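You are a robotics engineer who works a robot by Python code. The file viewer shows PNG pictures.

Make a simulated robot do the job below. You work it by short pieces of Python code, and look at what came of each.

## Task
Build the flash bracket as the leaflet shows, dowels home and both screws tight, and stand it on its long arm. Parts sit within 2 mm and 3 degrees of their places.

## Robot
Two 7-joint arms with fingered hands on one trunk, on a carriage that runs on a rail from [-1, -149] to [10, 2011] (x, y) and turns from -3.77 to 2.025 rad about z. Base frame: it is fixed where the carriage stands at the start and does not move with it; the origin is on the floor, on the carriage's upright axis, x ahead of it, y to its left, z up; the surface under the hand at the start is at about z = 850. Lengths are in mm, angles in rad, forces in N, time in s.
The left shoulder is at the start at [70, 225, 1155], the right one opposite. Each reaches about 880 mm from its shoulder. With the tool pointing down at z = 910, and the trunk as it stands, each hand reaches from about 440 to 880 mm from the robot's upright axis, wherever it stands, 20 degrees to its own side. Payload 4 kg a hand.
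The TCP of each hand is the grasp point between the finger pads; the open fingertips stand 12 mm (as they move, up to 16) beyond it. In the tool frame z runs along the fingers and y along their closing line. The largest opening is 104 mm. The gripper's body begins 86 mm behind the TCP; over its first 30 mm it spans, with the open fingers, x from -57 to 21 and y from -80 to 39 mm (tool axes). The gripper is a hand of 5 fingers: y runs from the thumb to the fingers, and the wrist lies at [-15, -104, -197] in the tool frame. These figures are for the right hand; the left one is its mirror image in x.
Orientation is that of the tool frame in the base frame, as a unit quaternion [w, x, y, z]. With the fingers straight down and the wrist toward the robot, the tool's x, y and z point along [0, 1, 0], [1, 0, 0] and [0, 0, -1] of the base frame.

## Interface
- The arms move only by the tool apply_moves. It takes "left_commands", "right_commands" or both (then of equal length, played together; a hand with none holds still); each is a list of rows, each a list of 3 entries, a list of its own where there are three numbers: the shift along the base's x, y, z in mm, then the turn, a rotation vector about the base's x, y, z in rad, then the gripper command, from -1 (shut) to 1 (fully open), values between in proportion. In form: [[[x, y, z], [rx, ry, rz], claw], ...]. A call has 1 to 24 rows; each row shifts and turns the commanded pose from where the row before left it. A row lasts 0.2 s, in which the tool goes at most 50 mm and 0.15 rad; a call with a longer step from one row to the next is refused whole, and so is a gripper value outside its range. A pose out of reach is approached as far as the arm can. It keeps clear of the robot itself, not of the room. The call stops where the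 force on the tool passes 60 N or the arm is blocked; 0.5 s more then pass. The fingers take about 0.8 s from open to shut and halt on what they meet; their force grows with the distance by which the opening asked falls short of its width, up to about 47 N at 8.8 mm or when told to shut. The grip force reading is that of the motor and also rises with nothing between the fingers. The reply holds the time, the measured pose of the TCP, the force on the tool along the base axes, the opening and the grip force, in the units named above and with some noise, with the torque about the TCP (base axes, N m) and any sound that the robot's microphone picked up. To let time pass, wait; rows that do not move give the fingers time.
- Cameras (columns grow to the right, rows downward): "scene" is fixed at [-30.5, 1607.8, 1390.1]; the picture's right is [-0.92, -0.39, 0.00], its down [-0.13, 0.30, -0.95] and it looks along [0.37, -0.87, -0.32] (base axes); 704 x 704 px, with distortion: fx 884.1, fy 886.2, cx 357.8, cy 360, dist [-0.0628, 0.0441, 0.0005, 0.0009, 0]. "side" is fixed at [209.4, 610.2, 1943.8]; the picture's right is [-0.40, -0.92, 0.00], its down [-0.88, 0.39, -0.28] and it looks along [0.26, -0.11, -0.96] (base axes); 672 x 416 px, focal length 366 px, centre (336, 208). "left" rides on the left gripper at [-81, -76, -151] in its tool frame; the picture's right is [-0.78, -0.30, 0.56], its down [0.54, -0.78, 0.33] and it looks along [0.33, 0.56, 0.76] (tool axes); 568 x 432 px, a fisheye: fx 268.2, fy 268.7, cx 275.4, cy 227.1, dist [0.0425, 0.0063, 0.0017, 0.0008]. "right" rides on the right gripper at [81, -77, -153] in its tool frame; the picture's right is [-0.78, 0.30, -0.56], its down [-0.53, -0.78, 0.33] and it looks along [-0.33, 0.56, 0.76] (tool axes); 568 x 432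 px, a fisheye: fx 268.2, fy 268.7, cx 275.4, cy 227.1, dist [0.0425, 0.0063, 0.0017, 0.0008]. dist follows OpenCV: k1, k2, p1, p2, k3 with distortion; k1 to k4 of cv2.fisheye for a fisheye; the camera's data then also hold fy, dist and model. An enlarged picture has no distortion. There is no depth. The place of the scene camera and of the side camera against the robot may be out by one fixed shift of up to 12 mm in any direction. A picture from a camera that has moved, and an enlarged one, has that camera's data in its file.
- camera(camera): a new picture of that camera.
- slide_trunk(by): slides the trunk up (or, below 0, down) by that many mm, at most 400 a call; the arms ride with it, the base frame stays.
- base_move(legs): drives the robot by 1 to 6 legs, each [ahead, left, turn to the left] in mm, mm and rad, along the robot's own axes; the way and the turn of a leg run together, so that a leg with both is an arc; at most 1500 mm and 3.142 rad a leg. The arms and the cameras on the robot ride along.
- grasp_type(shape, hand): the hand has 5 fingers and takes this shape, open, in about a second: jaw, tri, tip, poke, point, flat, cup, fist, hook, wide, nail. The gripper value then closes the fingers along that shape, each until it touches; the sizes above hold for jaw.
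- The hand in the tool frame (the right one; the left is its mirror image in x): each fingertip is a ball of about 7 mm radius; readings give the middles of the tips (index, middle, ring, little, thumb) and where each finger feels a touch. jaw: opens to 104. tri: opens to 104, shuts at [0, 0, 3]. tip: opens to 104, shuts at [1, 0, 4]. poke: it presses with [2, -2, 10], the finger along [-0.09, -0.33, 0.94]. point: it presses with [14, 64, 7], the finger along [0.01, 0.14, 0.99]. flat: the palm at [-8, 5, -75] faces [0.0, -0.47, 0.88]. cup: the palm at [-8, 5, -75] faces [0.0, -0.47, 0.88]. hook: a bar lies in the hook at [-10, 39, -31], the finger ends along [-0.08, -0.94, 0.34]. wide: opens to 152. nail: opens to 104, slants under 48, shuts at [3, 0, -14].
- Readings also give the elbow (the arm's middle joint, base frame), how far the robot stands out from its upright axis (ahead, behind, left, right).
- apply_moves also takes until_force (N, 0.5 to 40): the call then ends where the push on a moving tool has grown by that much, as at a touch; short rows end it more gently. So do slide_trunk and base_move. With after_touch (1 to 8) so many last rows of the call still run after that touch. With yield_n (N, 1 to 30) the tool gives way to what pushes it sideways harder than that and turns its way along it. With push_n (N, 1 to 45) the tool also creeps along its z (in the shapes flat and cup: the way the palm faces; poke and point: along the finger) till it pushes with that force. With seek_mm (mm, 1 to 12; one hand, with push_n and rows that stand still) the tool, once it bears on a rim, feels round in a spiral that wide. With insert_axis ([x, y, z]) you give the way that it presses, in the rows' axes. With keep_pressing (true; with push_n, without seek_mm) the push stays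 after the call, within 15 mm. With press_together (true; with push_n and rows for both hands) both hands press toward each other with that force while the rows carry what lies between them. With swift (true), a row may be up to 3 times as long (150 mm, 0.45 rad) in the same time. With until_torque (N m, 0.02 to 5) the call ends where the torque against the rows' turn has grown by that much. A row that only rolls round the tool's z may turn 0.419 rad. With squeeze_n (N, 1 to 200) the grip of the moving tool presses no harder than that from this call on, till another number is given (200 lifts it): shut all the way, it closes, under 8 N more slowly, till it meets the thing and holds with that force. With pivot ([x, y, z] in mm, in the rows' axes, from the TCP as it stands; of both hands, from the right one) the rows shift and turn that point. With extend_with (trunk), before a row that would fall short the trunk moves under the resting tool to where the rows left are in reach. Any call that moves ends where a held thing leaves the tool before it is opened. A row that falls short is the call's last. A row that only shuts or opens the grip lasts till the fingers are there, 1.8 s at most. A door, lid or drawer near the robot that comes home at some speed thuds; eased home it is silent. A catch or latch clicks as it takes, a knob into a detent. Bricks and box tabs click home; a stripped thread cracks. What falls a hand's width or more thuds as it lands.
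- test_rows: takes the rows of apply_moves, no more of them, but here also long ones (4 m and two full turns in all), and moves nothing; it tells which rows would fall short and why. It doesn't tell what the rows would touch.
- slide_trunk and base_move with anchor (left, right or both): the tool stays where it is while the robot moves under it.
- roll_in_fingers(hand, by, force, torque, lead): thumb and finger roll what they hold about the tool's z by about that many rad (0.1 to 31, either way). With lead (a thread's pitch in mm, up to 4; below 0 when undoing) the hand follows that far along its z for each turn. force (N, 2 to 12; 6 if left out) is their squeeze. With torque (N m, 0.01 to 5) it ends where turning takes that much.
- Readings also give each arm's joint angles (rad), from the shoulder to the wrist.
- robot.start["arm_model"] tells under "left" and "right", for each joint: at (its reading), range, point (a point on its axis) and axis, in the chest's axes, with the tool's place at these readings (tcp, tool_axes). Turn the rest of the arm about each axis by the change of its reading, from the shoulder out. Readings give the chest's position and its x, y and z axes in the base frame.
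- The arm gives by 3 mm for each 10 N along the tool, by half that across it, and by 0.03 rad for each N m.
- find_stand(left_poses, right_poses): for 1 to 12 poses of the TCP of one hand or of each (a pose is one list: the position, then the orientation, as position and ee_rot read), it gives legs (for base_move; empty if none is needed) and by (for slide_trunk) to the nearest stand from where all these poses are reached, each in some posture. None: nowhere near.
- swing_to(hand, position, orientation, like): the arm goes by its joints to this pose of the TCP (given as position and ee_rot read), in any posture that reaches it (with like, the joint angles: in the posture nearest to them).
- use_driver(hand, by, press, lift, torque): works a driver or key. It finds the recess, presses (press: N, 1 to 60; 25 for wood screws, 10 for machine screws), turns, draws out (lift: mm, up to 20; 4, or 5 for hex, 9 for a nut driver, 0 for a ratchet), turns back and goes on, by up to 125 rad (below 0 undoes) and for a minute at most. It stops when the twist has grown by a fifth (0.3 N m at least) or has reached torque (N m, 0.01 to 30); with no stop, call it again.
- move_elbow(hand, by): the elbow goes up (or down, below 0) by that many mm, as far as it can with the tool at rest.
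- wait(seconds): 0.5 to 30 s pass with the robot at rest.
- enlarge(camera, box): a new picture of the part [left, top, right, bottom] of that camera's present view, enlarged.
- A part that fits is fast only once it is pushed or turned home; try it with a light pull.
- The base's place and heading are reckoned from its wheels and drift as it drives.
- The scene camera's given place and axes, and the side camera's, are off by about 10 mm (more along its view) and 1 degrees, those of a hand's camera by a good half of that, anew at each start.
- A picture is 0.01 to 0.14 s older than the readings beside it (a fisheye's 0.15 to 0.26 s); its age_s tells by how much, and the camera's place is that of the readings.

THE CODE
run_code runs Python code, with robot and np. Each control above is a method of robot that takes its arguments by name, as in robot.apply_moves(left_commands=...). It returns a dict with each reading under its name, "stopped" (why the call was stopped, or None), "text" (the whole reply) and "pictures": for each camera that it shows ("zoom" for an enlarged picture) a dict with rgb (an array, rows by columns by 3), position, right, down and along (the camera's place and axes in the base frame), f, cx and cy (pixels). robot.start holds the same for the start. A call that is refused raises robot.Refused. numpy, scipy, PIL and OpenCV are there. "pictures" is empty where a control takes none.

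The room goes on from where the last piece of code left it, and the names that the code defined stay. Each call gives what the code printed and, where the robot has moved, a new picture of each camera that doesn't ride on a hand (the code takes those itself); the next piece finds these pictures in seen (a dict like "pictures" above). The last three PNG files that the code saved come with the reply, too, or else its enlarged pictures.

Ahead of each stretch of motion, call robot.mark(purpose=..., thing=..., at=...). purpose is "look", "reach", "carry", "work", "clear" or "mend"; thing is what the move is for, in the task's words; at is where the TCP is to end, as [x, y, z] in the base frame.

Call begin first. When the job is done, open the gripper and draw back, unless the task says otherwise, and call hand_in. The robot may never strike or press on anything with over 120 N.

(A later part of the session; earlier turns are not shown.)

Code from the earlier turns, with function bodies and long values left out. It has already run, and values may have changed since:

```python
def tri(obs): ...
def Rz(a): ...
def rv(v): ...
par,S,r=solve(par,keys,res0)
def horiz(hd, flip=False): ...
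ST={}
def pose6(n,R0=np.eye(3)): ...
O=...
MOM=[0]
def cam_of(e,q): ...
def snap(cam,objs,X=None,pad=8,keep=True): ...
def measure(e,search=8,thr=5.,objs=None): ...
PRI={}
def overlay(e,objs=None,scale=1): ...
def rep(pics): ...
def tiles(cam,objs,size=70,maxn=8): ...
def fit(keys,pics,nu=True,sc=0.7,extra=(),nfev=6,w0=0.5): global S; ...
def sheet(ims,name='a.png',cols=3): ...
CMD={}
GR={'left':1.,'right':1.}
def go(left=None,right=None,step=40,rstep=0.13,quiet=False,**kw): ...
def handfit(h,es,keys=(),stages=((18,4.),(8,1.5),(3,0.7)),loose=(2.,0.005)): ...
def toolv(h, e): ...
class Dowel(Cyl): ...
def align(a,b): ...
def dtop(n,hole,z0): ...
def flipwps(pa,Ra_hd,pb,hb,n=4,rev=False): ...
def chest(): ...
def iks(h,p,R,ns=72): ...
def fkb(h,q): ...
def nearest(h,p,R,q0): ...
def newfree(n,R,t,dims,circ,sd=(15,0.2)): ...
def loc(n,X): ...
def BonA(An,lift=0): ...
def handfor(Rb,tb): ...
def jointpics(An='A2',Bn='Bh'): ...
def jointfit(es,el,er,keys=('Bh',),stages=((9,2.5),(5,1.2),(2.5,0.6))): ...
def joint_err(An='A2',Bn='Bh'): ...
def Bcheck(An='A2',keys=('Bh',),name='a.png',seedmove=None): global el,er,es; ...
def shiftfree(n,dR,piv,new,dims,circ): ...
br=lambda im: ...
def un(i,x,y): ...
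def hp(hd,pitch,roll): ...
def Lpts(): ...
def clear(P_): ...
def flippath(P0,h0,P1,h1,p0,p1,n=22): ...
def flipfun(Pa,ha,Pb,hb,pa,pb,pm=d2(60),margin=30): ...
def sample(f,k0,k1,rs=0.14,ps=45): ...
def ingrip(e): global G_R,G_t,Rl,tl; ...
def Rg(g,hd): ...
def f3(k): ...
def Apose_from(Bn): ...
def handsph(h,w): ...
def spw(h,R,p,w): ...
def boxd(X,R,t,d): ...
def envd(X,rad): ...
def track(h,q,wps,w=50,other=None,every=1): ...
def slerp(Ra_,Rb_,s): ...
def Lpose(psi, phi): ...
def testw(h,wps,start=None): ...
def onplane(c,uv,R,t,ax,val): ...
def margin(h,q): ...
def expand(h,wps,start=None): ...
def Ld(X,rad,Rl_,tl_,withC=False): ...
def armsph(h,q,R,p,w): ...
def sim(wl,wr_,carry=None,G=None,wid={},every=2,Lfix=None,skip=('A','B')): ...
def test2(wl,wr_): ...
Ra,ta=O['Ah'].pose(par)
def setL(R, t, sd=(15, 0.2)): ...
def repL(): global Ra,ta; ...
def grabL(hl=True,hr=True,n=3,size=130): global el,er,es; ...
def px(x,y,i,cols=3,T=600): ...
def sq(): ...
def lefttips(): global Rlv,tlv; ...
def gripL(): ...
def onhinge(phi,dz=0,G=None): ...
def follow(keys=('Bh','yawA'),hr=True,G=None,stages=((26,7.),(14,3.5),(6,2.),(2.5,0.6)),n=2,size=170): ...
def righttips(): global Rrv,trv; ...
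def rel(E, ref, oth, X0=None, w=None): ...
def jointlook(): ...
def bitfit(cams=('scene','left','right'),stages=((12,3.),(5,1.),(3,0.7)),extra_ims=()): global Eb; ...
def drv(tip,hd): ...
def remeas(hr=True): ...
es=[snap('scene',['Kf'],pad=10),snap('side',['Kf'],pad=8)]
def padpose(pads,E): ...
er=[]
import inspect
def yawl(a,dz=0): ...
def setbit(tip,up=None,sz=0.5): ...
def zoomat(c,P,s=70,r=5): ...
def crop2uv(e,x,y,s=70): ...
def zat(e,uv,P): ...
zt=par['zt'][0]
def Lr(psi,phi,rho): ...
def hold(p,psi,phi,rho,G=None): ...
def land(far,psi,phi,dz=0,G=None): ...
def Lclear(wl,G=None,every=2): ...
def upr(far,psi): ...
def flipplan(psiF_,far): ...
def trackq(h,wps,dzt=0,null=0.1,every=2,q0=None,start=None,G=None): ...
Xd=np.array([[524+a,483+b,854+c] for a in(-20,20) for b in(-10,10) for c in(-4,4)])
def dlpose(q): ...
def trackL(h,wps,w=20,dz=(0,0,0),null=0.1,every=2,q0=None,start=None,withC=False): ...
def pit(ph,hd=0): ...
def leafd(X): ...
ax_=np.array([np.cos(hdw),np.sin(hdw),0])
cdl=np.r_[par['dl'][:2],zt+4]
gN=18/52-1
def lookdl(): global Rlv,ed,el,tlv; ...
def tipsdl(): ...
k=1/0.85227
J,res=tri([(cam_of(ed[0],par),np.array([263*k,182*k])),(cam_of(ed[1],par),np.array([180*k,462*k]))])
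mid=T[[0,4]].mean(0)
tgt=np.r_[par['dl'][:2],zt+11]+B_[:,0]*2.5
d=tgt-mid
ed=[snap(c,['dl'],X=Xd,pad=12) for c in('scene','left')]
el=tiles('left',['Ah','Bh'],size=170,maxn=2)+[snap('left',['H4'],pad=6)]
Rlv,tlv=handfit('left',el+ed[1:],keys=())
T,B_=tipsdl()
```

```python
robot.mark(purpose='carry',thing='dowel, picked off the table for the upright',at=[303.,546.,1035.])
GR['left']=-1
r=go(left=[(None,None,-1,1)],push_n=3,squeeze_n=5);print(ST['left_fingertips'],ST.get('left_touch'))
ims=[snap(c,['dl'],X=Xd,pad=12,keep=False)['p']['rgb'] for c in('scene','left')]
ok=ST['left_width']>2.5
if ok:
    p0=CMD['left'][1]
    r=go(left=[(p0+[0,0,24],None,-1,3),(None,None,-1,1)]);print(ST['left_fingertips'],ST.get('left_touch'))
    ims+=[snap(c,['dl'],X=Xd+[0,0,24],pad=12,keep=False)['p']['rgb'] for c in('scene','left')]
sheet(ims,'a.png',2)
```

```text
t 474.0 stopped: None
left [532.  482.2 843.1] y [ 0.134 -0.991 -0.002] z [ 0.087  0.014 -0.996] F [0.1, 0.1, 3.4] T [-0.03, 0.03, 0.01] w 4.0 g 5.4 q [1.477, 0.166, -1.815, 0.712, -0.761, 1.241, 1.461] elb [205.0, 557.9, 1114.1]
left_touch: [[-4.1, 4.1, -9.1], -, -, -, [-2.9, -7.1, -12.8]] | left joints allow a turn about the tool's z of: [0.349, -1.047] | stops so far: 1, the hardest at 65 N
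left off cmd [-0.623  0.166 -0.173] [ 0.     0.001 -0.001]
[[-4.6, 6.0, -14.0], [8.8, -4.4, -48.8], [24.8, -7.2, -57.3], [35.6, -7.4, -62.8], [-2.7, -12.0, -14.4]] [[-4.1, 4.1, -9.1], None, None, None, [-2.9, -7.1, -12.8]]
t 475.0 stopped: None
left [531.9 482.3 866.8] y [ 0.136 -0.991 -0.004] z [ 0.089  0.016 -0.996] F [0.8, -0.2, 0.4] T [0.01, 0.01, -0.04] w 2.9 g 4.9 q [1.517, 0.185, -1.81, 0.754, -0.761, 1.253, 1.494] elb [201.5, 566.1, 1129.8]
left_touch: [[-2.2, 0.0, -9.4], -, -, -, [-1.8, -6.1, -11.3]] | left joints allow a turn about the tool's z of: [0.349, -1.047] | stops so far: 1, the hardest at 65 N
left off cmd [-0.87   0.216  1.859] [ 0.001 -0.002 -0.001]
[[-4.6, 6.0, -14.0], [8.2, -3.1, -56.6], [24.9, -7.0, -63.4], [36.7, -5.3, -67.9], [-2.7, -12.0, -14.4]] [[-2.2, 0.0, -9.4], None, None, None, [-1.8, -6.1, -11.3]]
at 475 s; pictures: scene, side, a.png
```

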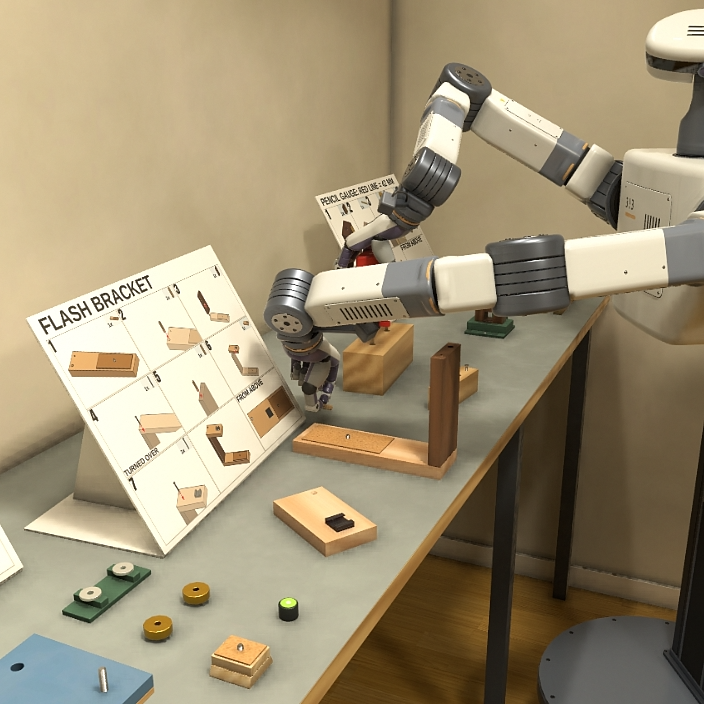

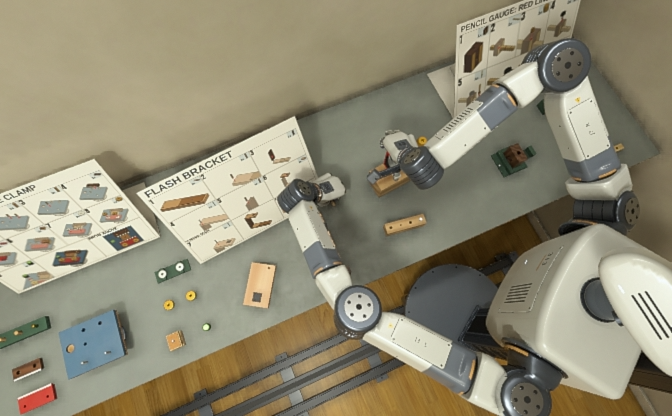

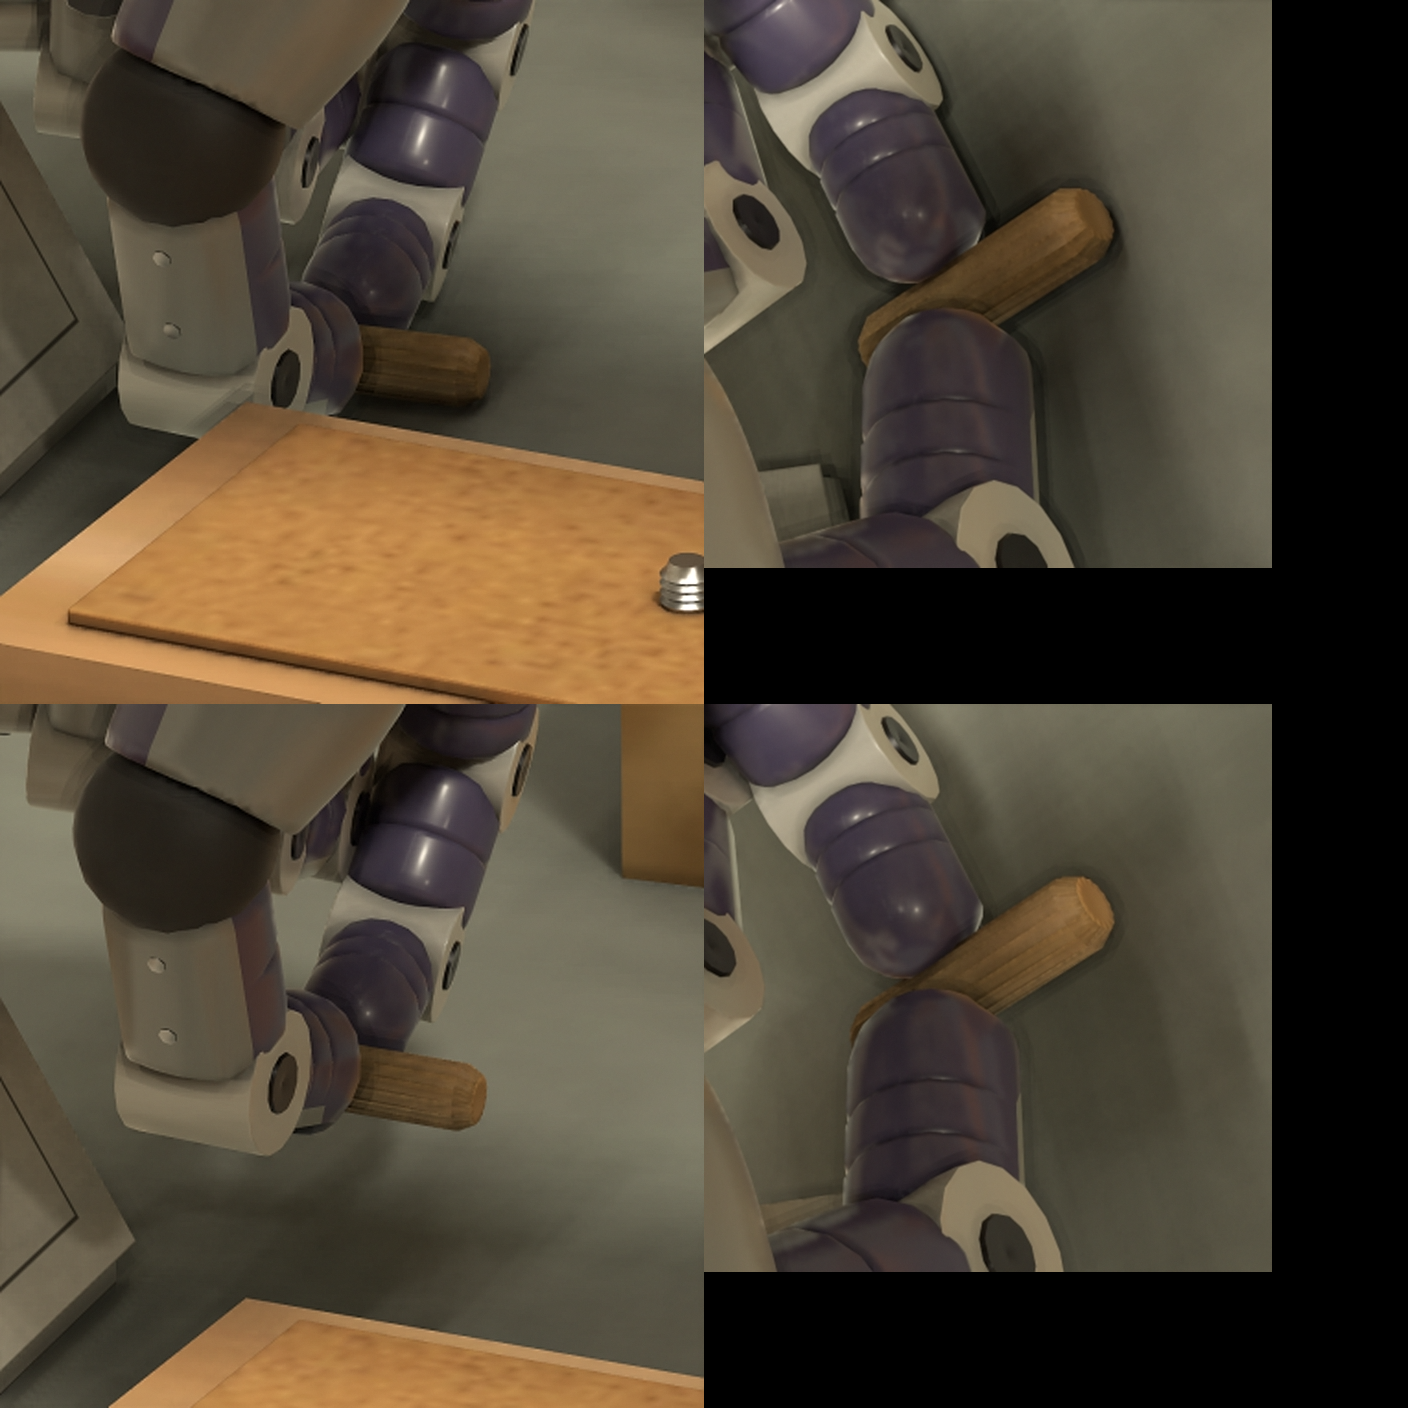

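```python
def seeddh(tip,ax):
    # tip = free end; ax points from the free end to the held end
    z=np.array(ax,float)/np.linalg.norm(ax);x=np.cross([0.3,0.9,0.1],z);x/=np.linalg.norm(x);R0=np.c_[x,np.cross(z,x),z]
    par['dh']=np.r_[tip,0,0,0];PRI['dh']=(par['dh'].copy(),np.r_[5,5,5,0.15,0.15,0.15]);O['dh']=Dowel(pose6('dh',R0),3.95,3,12,20,[(0,2.6)])
def dhfit(cams=('scene','left'),stages=((16,4.),(8,2.),(4,1.),(2.5,0.6)),pad=14,extra=()):
    global Eh
    X=O['dh'].pts(par);Eh=[snap(c,['dh'],X=X,pad=pad if c!='side' else 8) for c in cams]
    for s_,sc_ in stages:
        for e in Eh: measure(e,s_,thr=2.5)
        fit(['dh'],Eh,nu=False,sc=sc_,nfev=4)
    rep(Eh);R_,t_=O['dh'].pose(par);sheet([overlay(e) for e in Eh]+list(extra),'a.png',3);return t_,R_[:,2]
el=tiles('left',['Ah','Bh'],size=170,maxn=2)+[snap('left',['H4'],pad=6)]
Rlv,tlv=handfit('left',el,keys=())
seeddh(cdl-15*ax_+[0,2.5,24],ax_)
tip_,up_=dhfit();DT=Rlv.T@(tip_-tlv);DA=Rlv.T@up_;print(tip_,up_,'in hand',DT,DA,S['dh'])
```

```text
[('left', 67, 0.15), ('left', 92, 0.21), ('left', 53, 1.16)]
nl110 [ 2.68   3.855  1.938  0.004 -0.002 -0.003]
[('scene', 29, 0.68), ('left', 45, 0.8)]
[509.832 483.918 877.432] [0.98  0.155 0.125] in hand [-21.153  -4.526 -15.267] [ 0.999 -0.021 -0.037] [0.139 0.097 0.116 0.148 0.027 0.017]
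at 475 s; pictures: a.png
```

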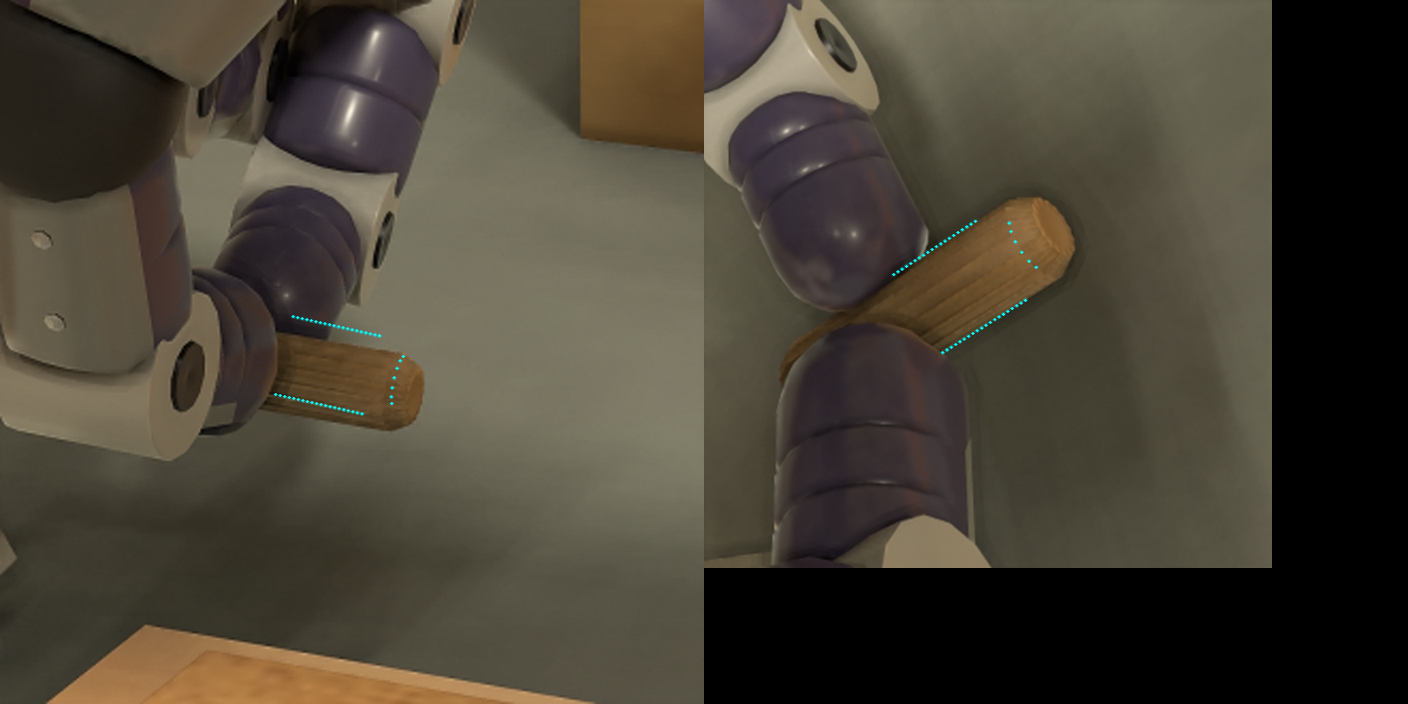

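```python
def seeddh(tip,up):
    # tip = free end; up points from the free end to the held end
    z=-np.array(up,float)/np.linalg.norm(up);x=np.cross([0.3,0.9,0.1],z);x/=np.linalg.norm(x);R0=np.c_[x,np.cross(z,x),z]
    par['dh']=np.r_[tip,0,0,0];PRI['dh']=(par['dh'].copy(),np.r_[5,5,5,0.15,0.15,0.15]);O['dh']=Dowel(pose6('dh',R0),3.95,-12,-3,20,[(0,2.6)])
def dhfit(cams=('scene','left'),stages=((8,2.),(4,1.),(2.5,0.6)),pad=14,extra=()):
    global Eh
    X=O['dh'].pts(par);Eh=[snap(c,['dh'],X=X,pad=pad if c!='side' else 8) for c in cams]
    for s_,sc_ in stages:
        for e in Eh: measure(e,s_,thr=2.5)
        fit(['dh'],Eh,nu=False,sc=sc_,nfev=4)
    rep(Eh);R_,t_=O['dh'].pose(par);sheet([overlay(e) for e in Eh]+list(extra),'a.png',3);return t_,-R_[:,2]
P_,res=tri([(cam_of(Eh[0],par),np.array([412,396.])),(cam_of(Eh[1],par),np.array([1055-704,224.]))]);print(P_,res)
seeddh(P_,[0.985,0.16,0.06])
tip_,up_=dhfit();DT=Rlv.T@(tip_-tlv);DA=Rlv.T@up_;print(tip_,up_,'in hand',DT,DA,S['dh'])
```

```text
[508.695 482.46  875.247] [0.4534417324079774, 0.4534417324079286]
[('scene', 54, 0.27), ('left', 47, 0.1)]
[508.509 482.773 875.624] [0.991 0.122 0.06 ] in hand [-22.773  -3.577 -13.592] [1.    0.012 0.029] [0.07  0.071 0.071 0.148 0.023 0.013]
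at 475 s; pictures: a.png
```

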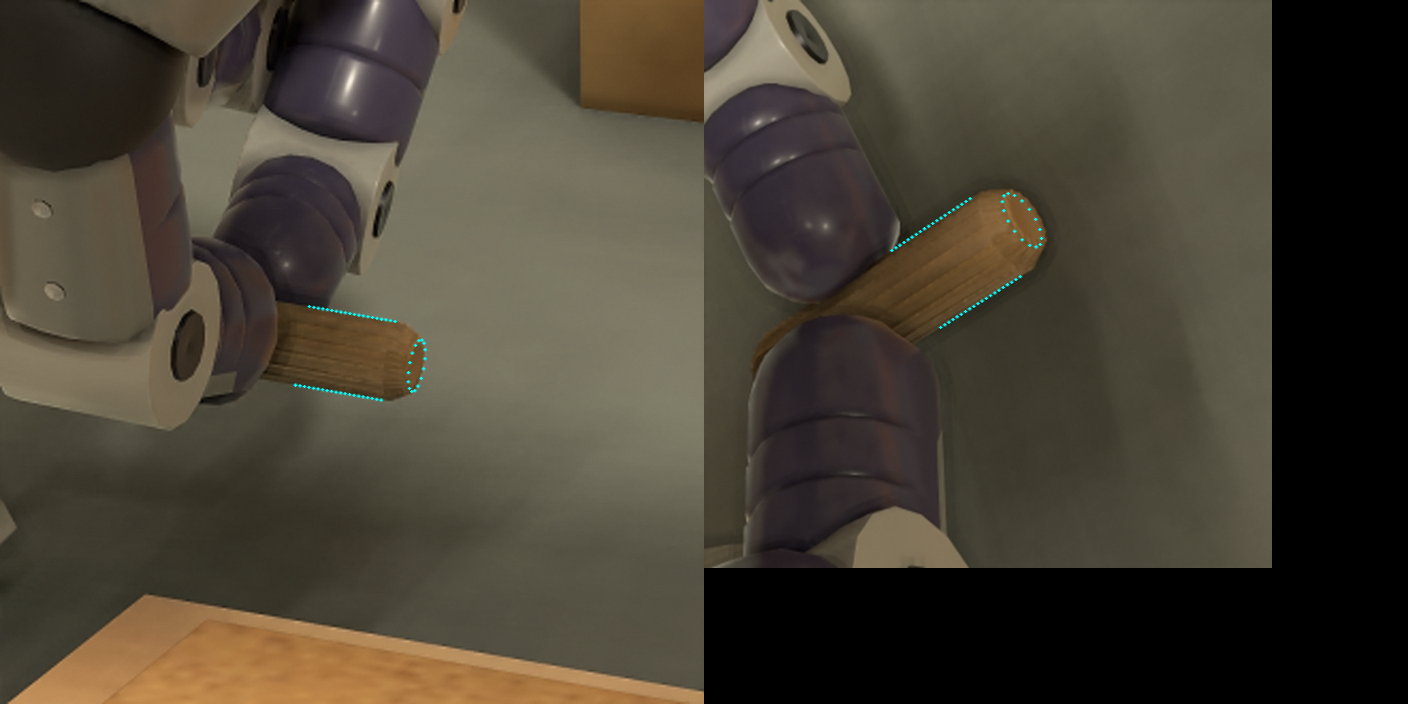

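```python
CMD['left']=(Rlv,tlv)
holeB=ta+Ra@[9,-18,168];print(holeB)
def dpose(tip,hd=0):
    R0=horiz(np.radians(hd),True);R=R0@rv(np.cross(DA,[1.,0,0]));return np.array(tip,float)-R@DT,R
wG=[([515,490,925],None,-1,2),([470,520,1000],pit(82,7),-1,3),([400,545,1070],pit(60,4),-1,3),([345,545,1078],pit(28,2),-1,5),(*dpose(holeB+[0,0,22]),-1,4),(*dpose(holeB+[0,0,12]),-1,1),(None,None,-1,4)]
_=trackL('left',wG,w=8,every=2);test2(wG,None)
robot.mark(purpose='carry',thing='dowel, to the hole in the top of the upright',at=[float(x) for x in dpose(holeB+[0,0,-5])[0]])
r=go(left=wG);print(ST['left_fingertips'],ST.get('left_touch'))
def lookins():
    global Rlv,tlv,DT,DA,holeB,tip_,up_
    setL(Ra,ta,sd=(3,0.02));grabL(hr=False,n=3,size=150);jointfit(es,el,er,keys=('Bh',),stages=((14,4.),(7,2.),(2.5,0.6)));repL()
    Rlv,tlv=toolv('left',el[0]);holeB=ta+Ra@[9,-18,168]
    seeddh(tlv+Rlv@DT,Rlv@DA)
    tip_,up_=dhfit(pad=20,extra=[overlay(e) for e in el+es[:1]]);print('tip-hole',tip_-holeB,'up',up_,'in hand',Rlv.T@(tip_-tlv),Rlv.T@up_)
lookins()
```

```text
[ 303.777  546.511 1018.622]
2 [515. 490. 925.] [ 1.59  0.29 -1.73  0.91 -0.81  1.3   1.6 ] e0 [ 179.  590. 1155.] hand (49, 80) arm 80 oth 108 {'leaflet': 30}
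4 [485. 510. 975.] [ 1.65  0.43 -1.66  1.08 -0.85  1.33  1.66] e0 [ 142.  621. 1176.] hand (92, 86) arm 114 oth 89 {}
6 [ 447.  528. 1023.] [ 1.69  0.64 -1.57  1.35 -0.9   1.28  1.68] e0 [  80.  656. 1186.] hand (138, 99) arm 149 oth 71 {}
8 [ 400.  545. 1070.] [ 1.68  0.89 -1.44  1.63 -0.94  1.18  1.6 ] e0 [  -3.  683. 1180.] hand (183, 86) arm 182 oth 73 {}
10 [ 378.  545. 1073.] [ 1.57  1.06 -1.34  1.83 -0.96  1.    1.47] e0 [ -60.  689. 1156.] hand (185, 69) arm 168 oth 92 {}
12 [ 356.  545. 1076.] [ 1.42  1.22 -1.24  1.98 -0.91  0.82  1.26] e0 [-114.  684. 1138.] hand (188, 56) arm 160 oth 115 {}
14 [ 338.  545. 1074.] [ 1.2   1.36 -1.14  2.09 -0.69  0.63  0.84] e0 [-162.  672. 1127.] hand (186, 45) arm 151 oth 139 {}
16 [ 324.  544. 1067.] [ 0.87  1.43 -0.99  2.12 -0.2   0.53  0.1 ] e0 [-192.  661. 1119.] hand (154, 34) arm 141 oth 158 {}
18 [ 317.  543. 1054.] [ 0.68  1.43 -0.92  2.11  0.06  0.58 -0.31] e0 [-198.  657. 1111.] hand (130, 20) arm 136 oth 170 {}
20 [ 317.  543. 1054.] [ 0.67  1.43 -0.9   2.11  0.06  0.58 -0.31] e0 [-198.  657. 1110.] hand (130, 20) arm 136 oth 170 {}
22 [ 317.  543. 1054.] [ 0.65  1.43 -0.88  2.11  0.05  0.58 -0.3 ] e0 [-198.  657. 1109.] hand (130, 20) arm 136 oth 170 {}
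22 rows: every row is in reach
t 479.5 stopped: None
left [ 316.5  542.7 1056.2] y [ 0.004 -1.     0.016] z [1.    0.004 0.031] F [0.0, -0.2, -0.3] T [0.0, 0.03, 0.03] w 2.8 g 5.4 q [1.075, 1.457, -1.337, 2.115, 0.185, 0.578, -0.417] elb [-194.0, 658.6, 1128.4]
left_mean force: [0.1, 0.04, 0.03] | left_touch: [[-1.5, 1.2, -10.8], -, -, -, [-2.6, -6.6, -12.0]] | right_mean force: [-0.23, -0.15, -0.21] | left joints allow a turn about the tool's z of: [1.571, -2.967] | stops so far: 1, the hardest at 65 N
left off cmd [ 1.301 -1.679  1.75 ] [-0.002  0.001  0.003]
[[-4.6, 6.0, -14.0], [8.2, -2.4, -56.9], [24.9, -7.0, -63.4], [37.2, -5.3, -69.2], [-2.5, -11.5, -15.9]] [[-1.5, 1.2, -10.8], None, None, None, [-2.6, -6.6, -12.0]]
[('scene', 379, 0.13), ('side', 99, 0.23), ('left', 66, 0.53), ('left', 237, 0.25), ('left', 53, 1.02)]
yaw [0.007] gap [0.06] ta [294.474 564.469 850.611] phi 179.9474097521464 psi 180.2992359304933 v_z -0.00018759290319022282
 far [array([514.7, 530.6, 868.4]), array([514.3, 600.6, 868.4])] Bend [array([ 312.8,  529.6, 1018.6]), array([ 312.4,  599.6, 1018.6]), array([ 294.8,  529.5, 1018.6]), array([ 294.4,  599.5, 1018.6])]
[('scene', 8, 0.63), ('left', 55, 0.41)]
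sheet scale 0.8522727272727273
tip-hole [ 2.523  0.386 13.027] up [ 0.003 -0.013  1.   ] in hand [-23.462  -3.994 -13.807] [0.999 0.03  0.033]
at 480 s; pictures: scene, side, a.png
```

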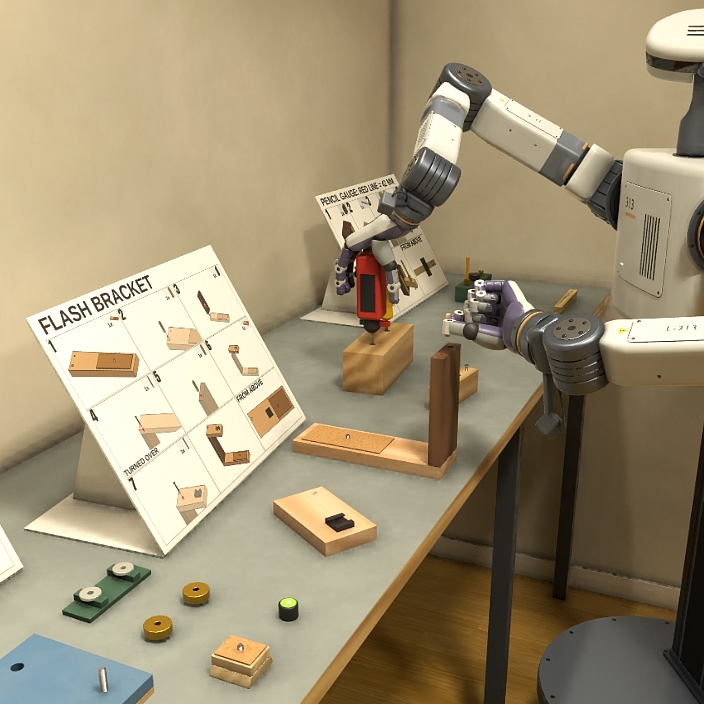

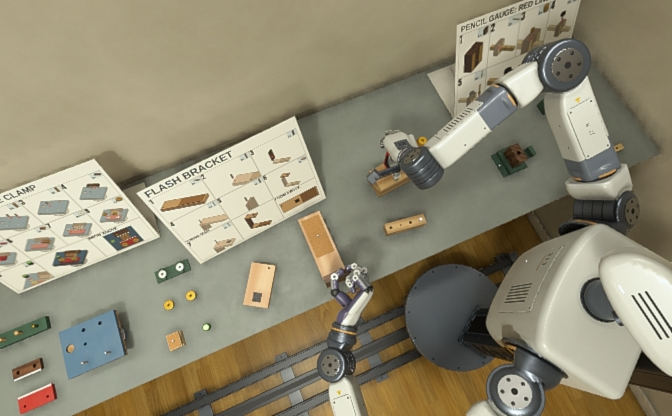

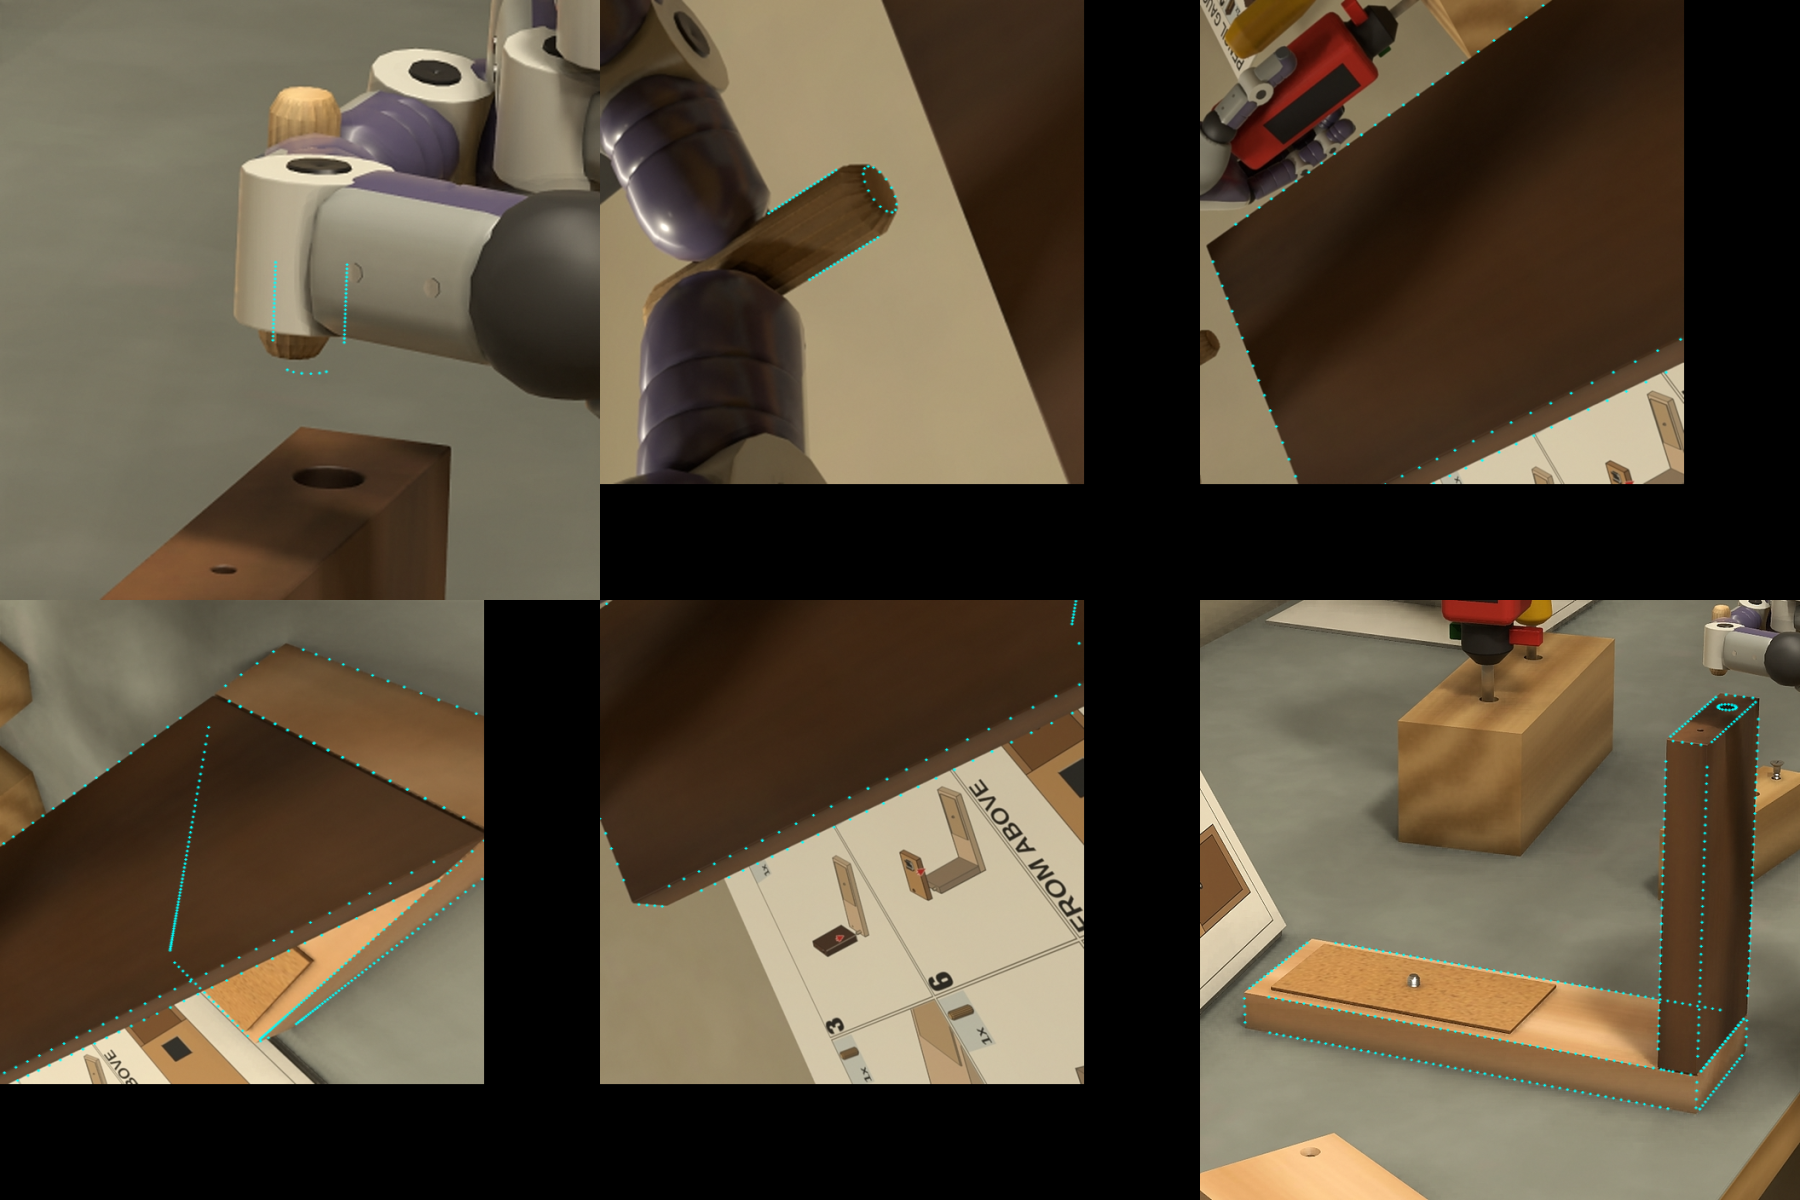

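```python
cs,cl=cam_of(Eh[0],par),cam_of(Eh[1],par)
P_,res=tri([(cs,np.array([294*k,352*k])),(cl,np.array([280*k,189*k]))]);print(P_-holeB,res)
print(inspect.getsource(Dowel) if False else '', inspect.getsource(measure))
```

```text
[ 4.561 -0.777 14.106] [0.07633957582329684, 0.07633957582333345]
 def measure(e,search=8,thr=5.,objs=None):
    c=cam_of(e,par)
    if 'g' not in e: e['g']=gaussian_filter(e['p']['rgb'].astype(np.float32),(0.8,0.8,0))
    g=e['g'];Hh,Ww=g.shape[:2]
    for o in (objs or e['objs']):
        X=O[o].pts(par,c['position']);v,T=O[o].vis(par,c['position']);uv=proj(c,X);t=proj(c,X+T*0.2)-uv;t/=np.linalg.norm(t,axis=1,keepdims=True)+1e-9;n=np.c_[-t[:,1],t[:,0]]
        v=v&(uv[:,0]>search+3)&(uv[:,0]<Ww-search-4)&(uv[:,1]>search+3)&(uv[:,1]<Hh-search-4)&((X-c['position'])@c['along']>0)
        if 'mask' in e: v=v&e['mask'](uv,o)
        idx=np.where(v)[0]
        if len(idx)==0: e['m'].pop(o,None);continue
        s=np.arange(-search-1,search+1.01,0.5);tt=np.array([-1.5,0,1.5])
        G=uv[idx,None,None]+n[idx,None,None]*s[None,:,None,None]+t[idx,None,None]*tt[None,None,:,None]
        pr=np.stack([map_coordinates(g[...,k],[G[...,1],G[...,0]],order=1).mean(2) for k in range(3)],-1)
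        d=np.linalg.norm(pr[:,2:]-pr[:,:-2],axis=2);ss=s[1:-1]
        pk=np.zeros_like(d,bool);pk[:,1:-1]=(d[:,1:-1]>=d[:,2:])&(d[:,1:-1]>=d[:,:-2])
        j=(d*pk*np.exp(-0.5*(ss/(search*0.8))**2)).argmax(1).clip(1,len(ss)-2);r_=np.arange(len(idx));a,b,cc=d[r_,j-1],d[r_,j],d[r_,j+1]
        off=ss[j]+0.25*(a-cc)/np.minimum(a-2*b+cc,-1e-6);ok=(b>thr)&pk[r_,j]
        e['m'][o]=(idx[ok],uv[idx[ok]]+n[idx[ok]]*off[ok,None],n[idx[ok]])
at 480 s; pictures: none, as the robot has not moved
```

```python
DT=Rlv.T@(P_-tlv);CMD['left']=(Rlv,tlv);d=holeB+[0,0,3]-P_
r=go(left=[(tlv+d*[1,1,0.6],None,-1,1),(tlv+d,None,-1,1),(None,None,-1,4)])
setL(Ra,ta,sd=(3,0.02));grabL(hr=False,n=3,size=150);jointfit(es,el,er,keys=('Bh',),stages=((14,4.),(7,2.),(2.5,0.6)));repL()
Rlv,tlv=toolv('left',el[0]);holeB=ta+Ra@[9,-18,168];print('tip-hole by hand',tlv+Rlv@DT-holeB)
seeddh(tlv+Rlv@DT,[0,0,1]);X=np.array([holeB+[a,b,c] for a in(-6,6) for b in(-6,6) for c in(0,36)])
Eh=[snap('scene',['dh','Bh'],X=X,pad=4),snap('left',['dh','Bh'],X=X,pad=8)]
sheet([overlay(e) for e in Eh]+[e['p']['rgb'] for e in Eh],'a.png',2)
```

```text
t 480.8 stopped: None
left [ 313.   543.8 1044.2] y [ 0.004 -1.     0.016] z [1.    0.004 0.028] F [0.8, -0.3, -0.4] T [0.01, 0.01, 0.0] w 2.2 g 5.0 q [1.044, 1.464, -1.344, 2.11, 0.208, 0.597, -0.469] elb [-197.2, 656.5, 1125.7]
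left_mean force: [0.03, -0.12, -0.09] | left_touch: [[-1.0, 1.1, -8.7], -, -, -, [-3.0, -7.4, -11.9]] | right_mean force: [-0.09, -0.03, -0.04] | left joints allow a turn about the tool's z of: [1.571, -2.967] | stops so far: 1, the hardest at 65 N
left off cmd [-1.56  -2.226 -0.142] [0.002 0.002 0.001]
[('scene', 384, 0.16), ('side', 96, 0.2), ('left', 19, 1.28), ('left', 143, 0.85), ('left', 17, 0.8)]
yaw [0.007] gap [0.06] ta [294.384 564.649 850.704] phi 179.92941916807254 psi 180.22733514967703 v_z -0.0017130808090138178
 far [array([514.5, 530.6, 868.5]), array([514.3, 600.6, 868.4])] Bend [array([ 312.7,  530. , 1018.7]), array([ 312.5,  600. , 1018.6]), array([ 294.7,  529.9, 1018.8]), array([ 294.5,  599.9, 1018.6])]
tip-hole by hand [ 0.447 -3.411  2.057]
at 481 s; pictures: scene, side, a.png
```

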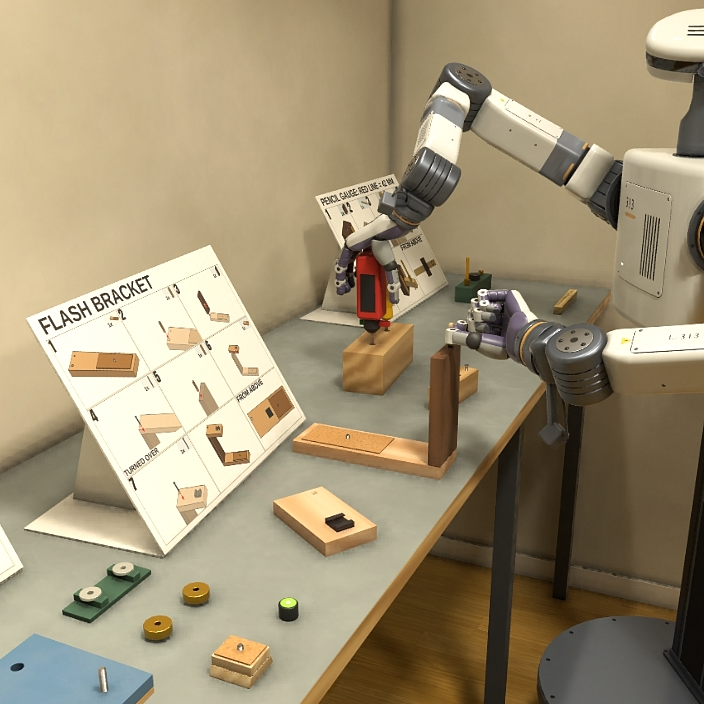

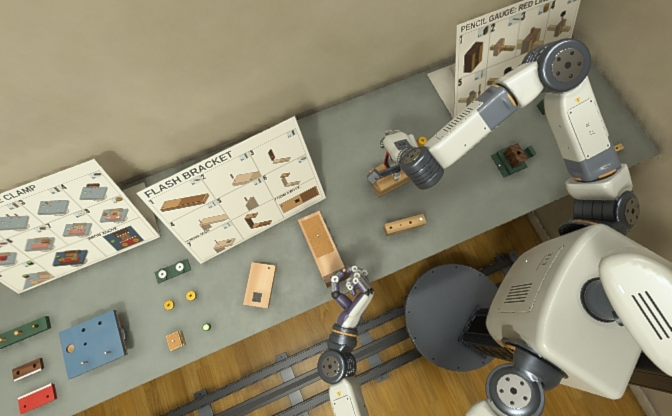

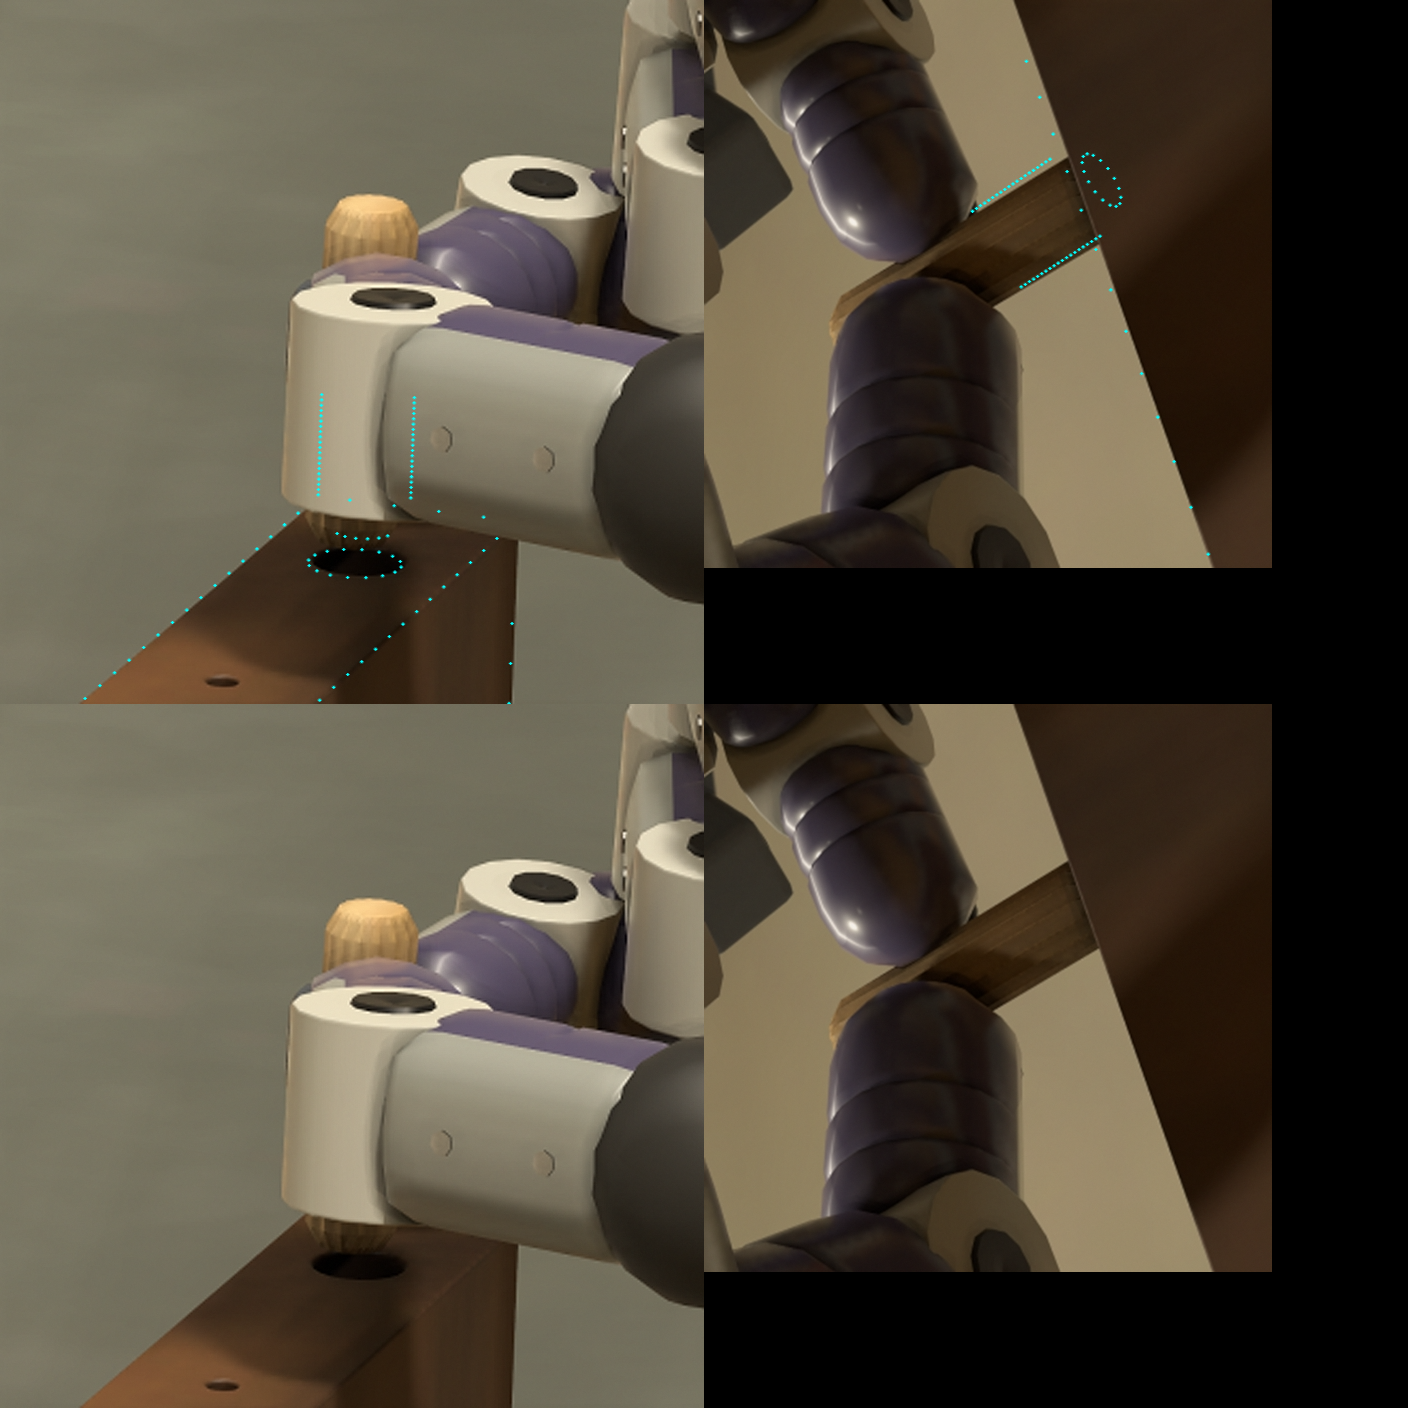

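```python
def LfixFrom(cams=('scene','side')):
    global es
    es=[snap('scene',['Ah','Bh'],pad=14),snap('side',['Ah','Bh'],pad=12)]
    jointfit(es,[],[],keys=('Bh',),stages=((8,2.),(4,1.),(2.5,0.6)));repL()
def flatL():
    # the L stands on the table: put its model there with x,y,heading free only
    global Ra,ta
    ps=np.arctan2(Ra[1,0],Ra[0,0]);Ra=Rz(ps);ta=np.r_[ta[:2],zt+0.08];setL(Ra,ta);PRI['Bh']=(par['Bh'].copy(),np.r_[10,10,0.05,2e-4,2e-4,0.1])
flatL();LfixFrom()
prev='nl%d'%(MOM[0]-1);cur='nl%d'%MOM[0];print(par[prev],par[cur])
par[cur]=par[prev].copy()
el=tiles('left',['Ah','Bh'],size=150,maxn=3)+[snap('left',['Bh'],X=np.array([ta+Ra@[0,v,w] for v in(-35,35) for w in(130,168)]),pad=8)]
for s_,sc_ in((8,2.),(4,1.),(2.5,0.6)):
    for e in el: measure(e,s_,thr=3)
    fit([],el,sc=sc_,nfev=4)
rep(el);print(par[cur]);Rlv,tlv=toolv('left',el[0]);holeB=ta+Ra@[9,-18,168];print('tip-hole by hand',tlv+Rlv@DT-holeB)
seeddh(tlv+Rlv@DT,[0,0,1]);sheet([overlay(e) for e in el+Eh],'a.png',3)
```

```text
[('scene', 386, 0.14), ('side', 95, 0.31)]
yaw [0.007] gap [0.06] ta [294.507 564.578 850.603] phi 179.98966895930184 psi 180.30952273751961 v_z -1.7560976939291892e-05
 far [array([514.7, 530.8, 868.6]), array([514.3, 600.8, 868.6])] Bend [array([ 312.7,  529.7, 1018.6]), array([ 312.3,  599.7, 1018.6]), array([ 294.7,  529.6, 1018.6]), array([ 294.3,  599.6, 1018.6])]
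[ 1.729  1.577  0.072 -0.001 -0.002 -0.   ] [ 0.197 -0.341  1.714  0.     0.008  0.01 ]
[('left', 72, 0.41), ('left', 245, 0.19), ('left', 56, 0.82), ('left', 56, 0.38)]
[ 2.22   1.98  -0.426  0.001 -0.003 -0.   ]
tip-hole by hand [-0.253 -0.102  2.418]
sheet scale 0.8522727272727273
at 481 s; pictures: a.png
```

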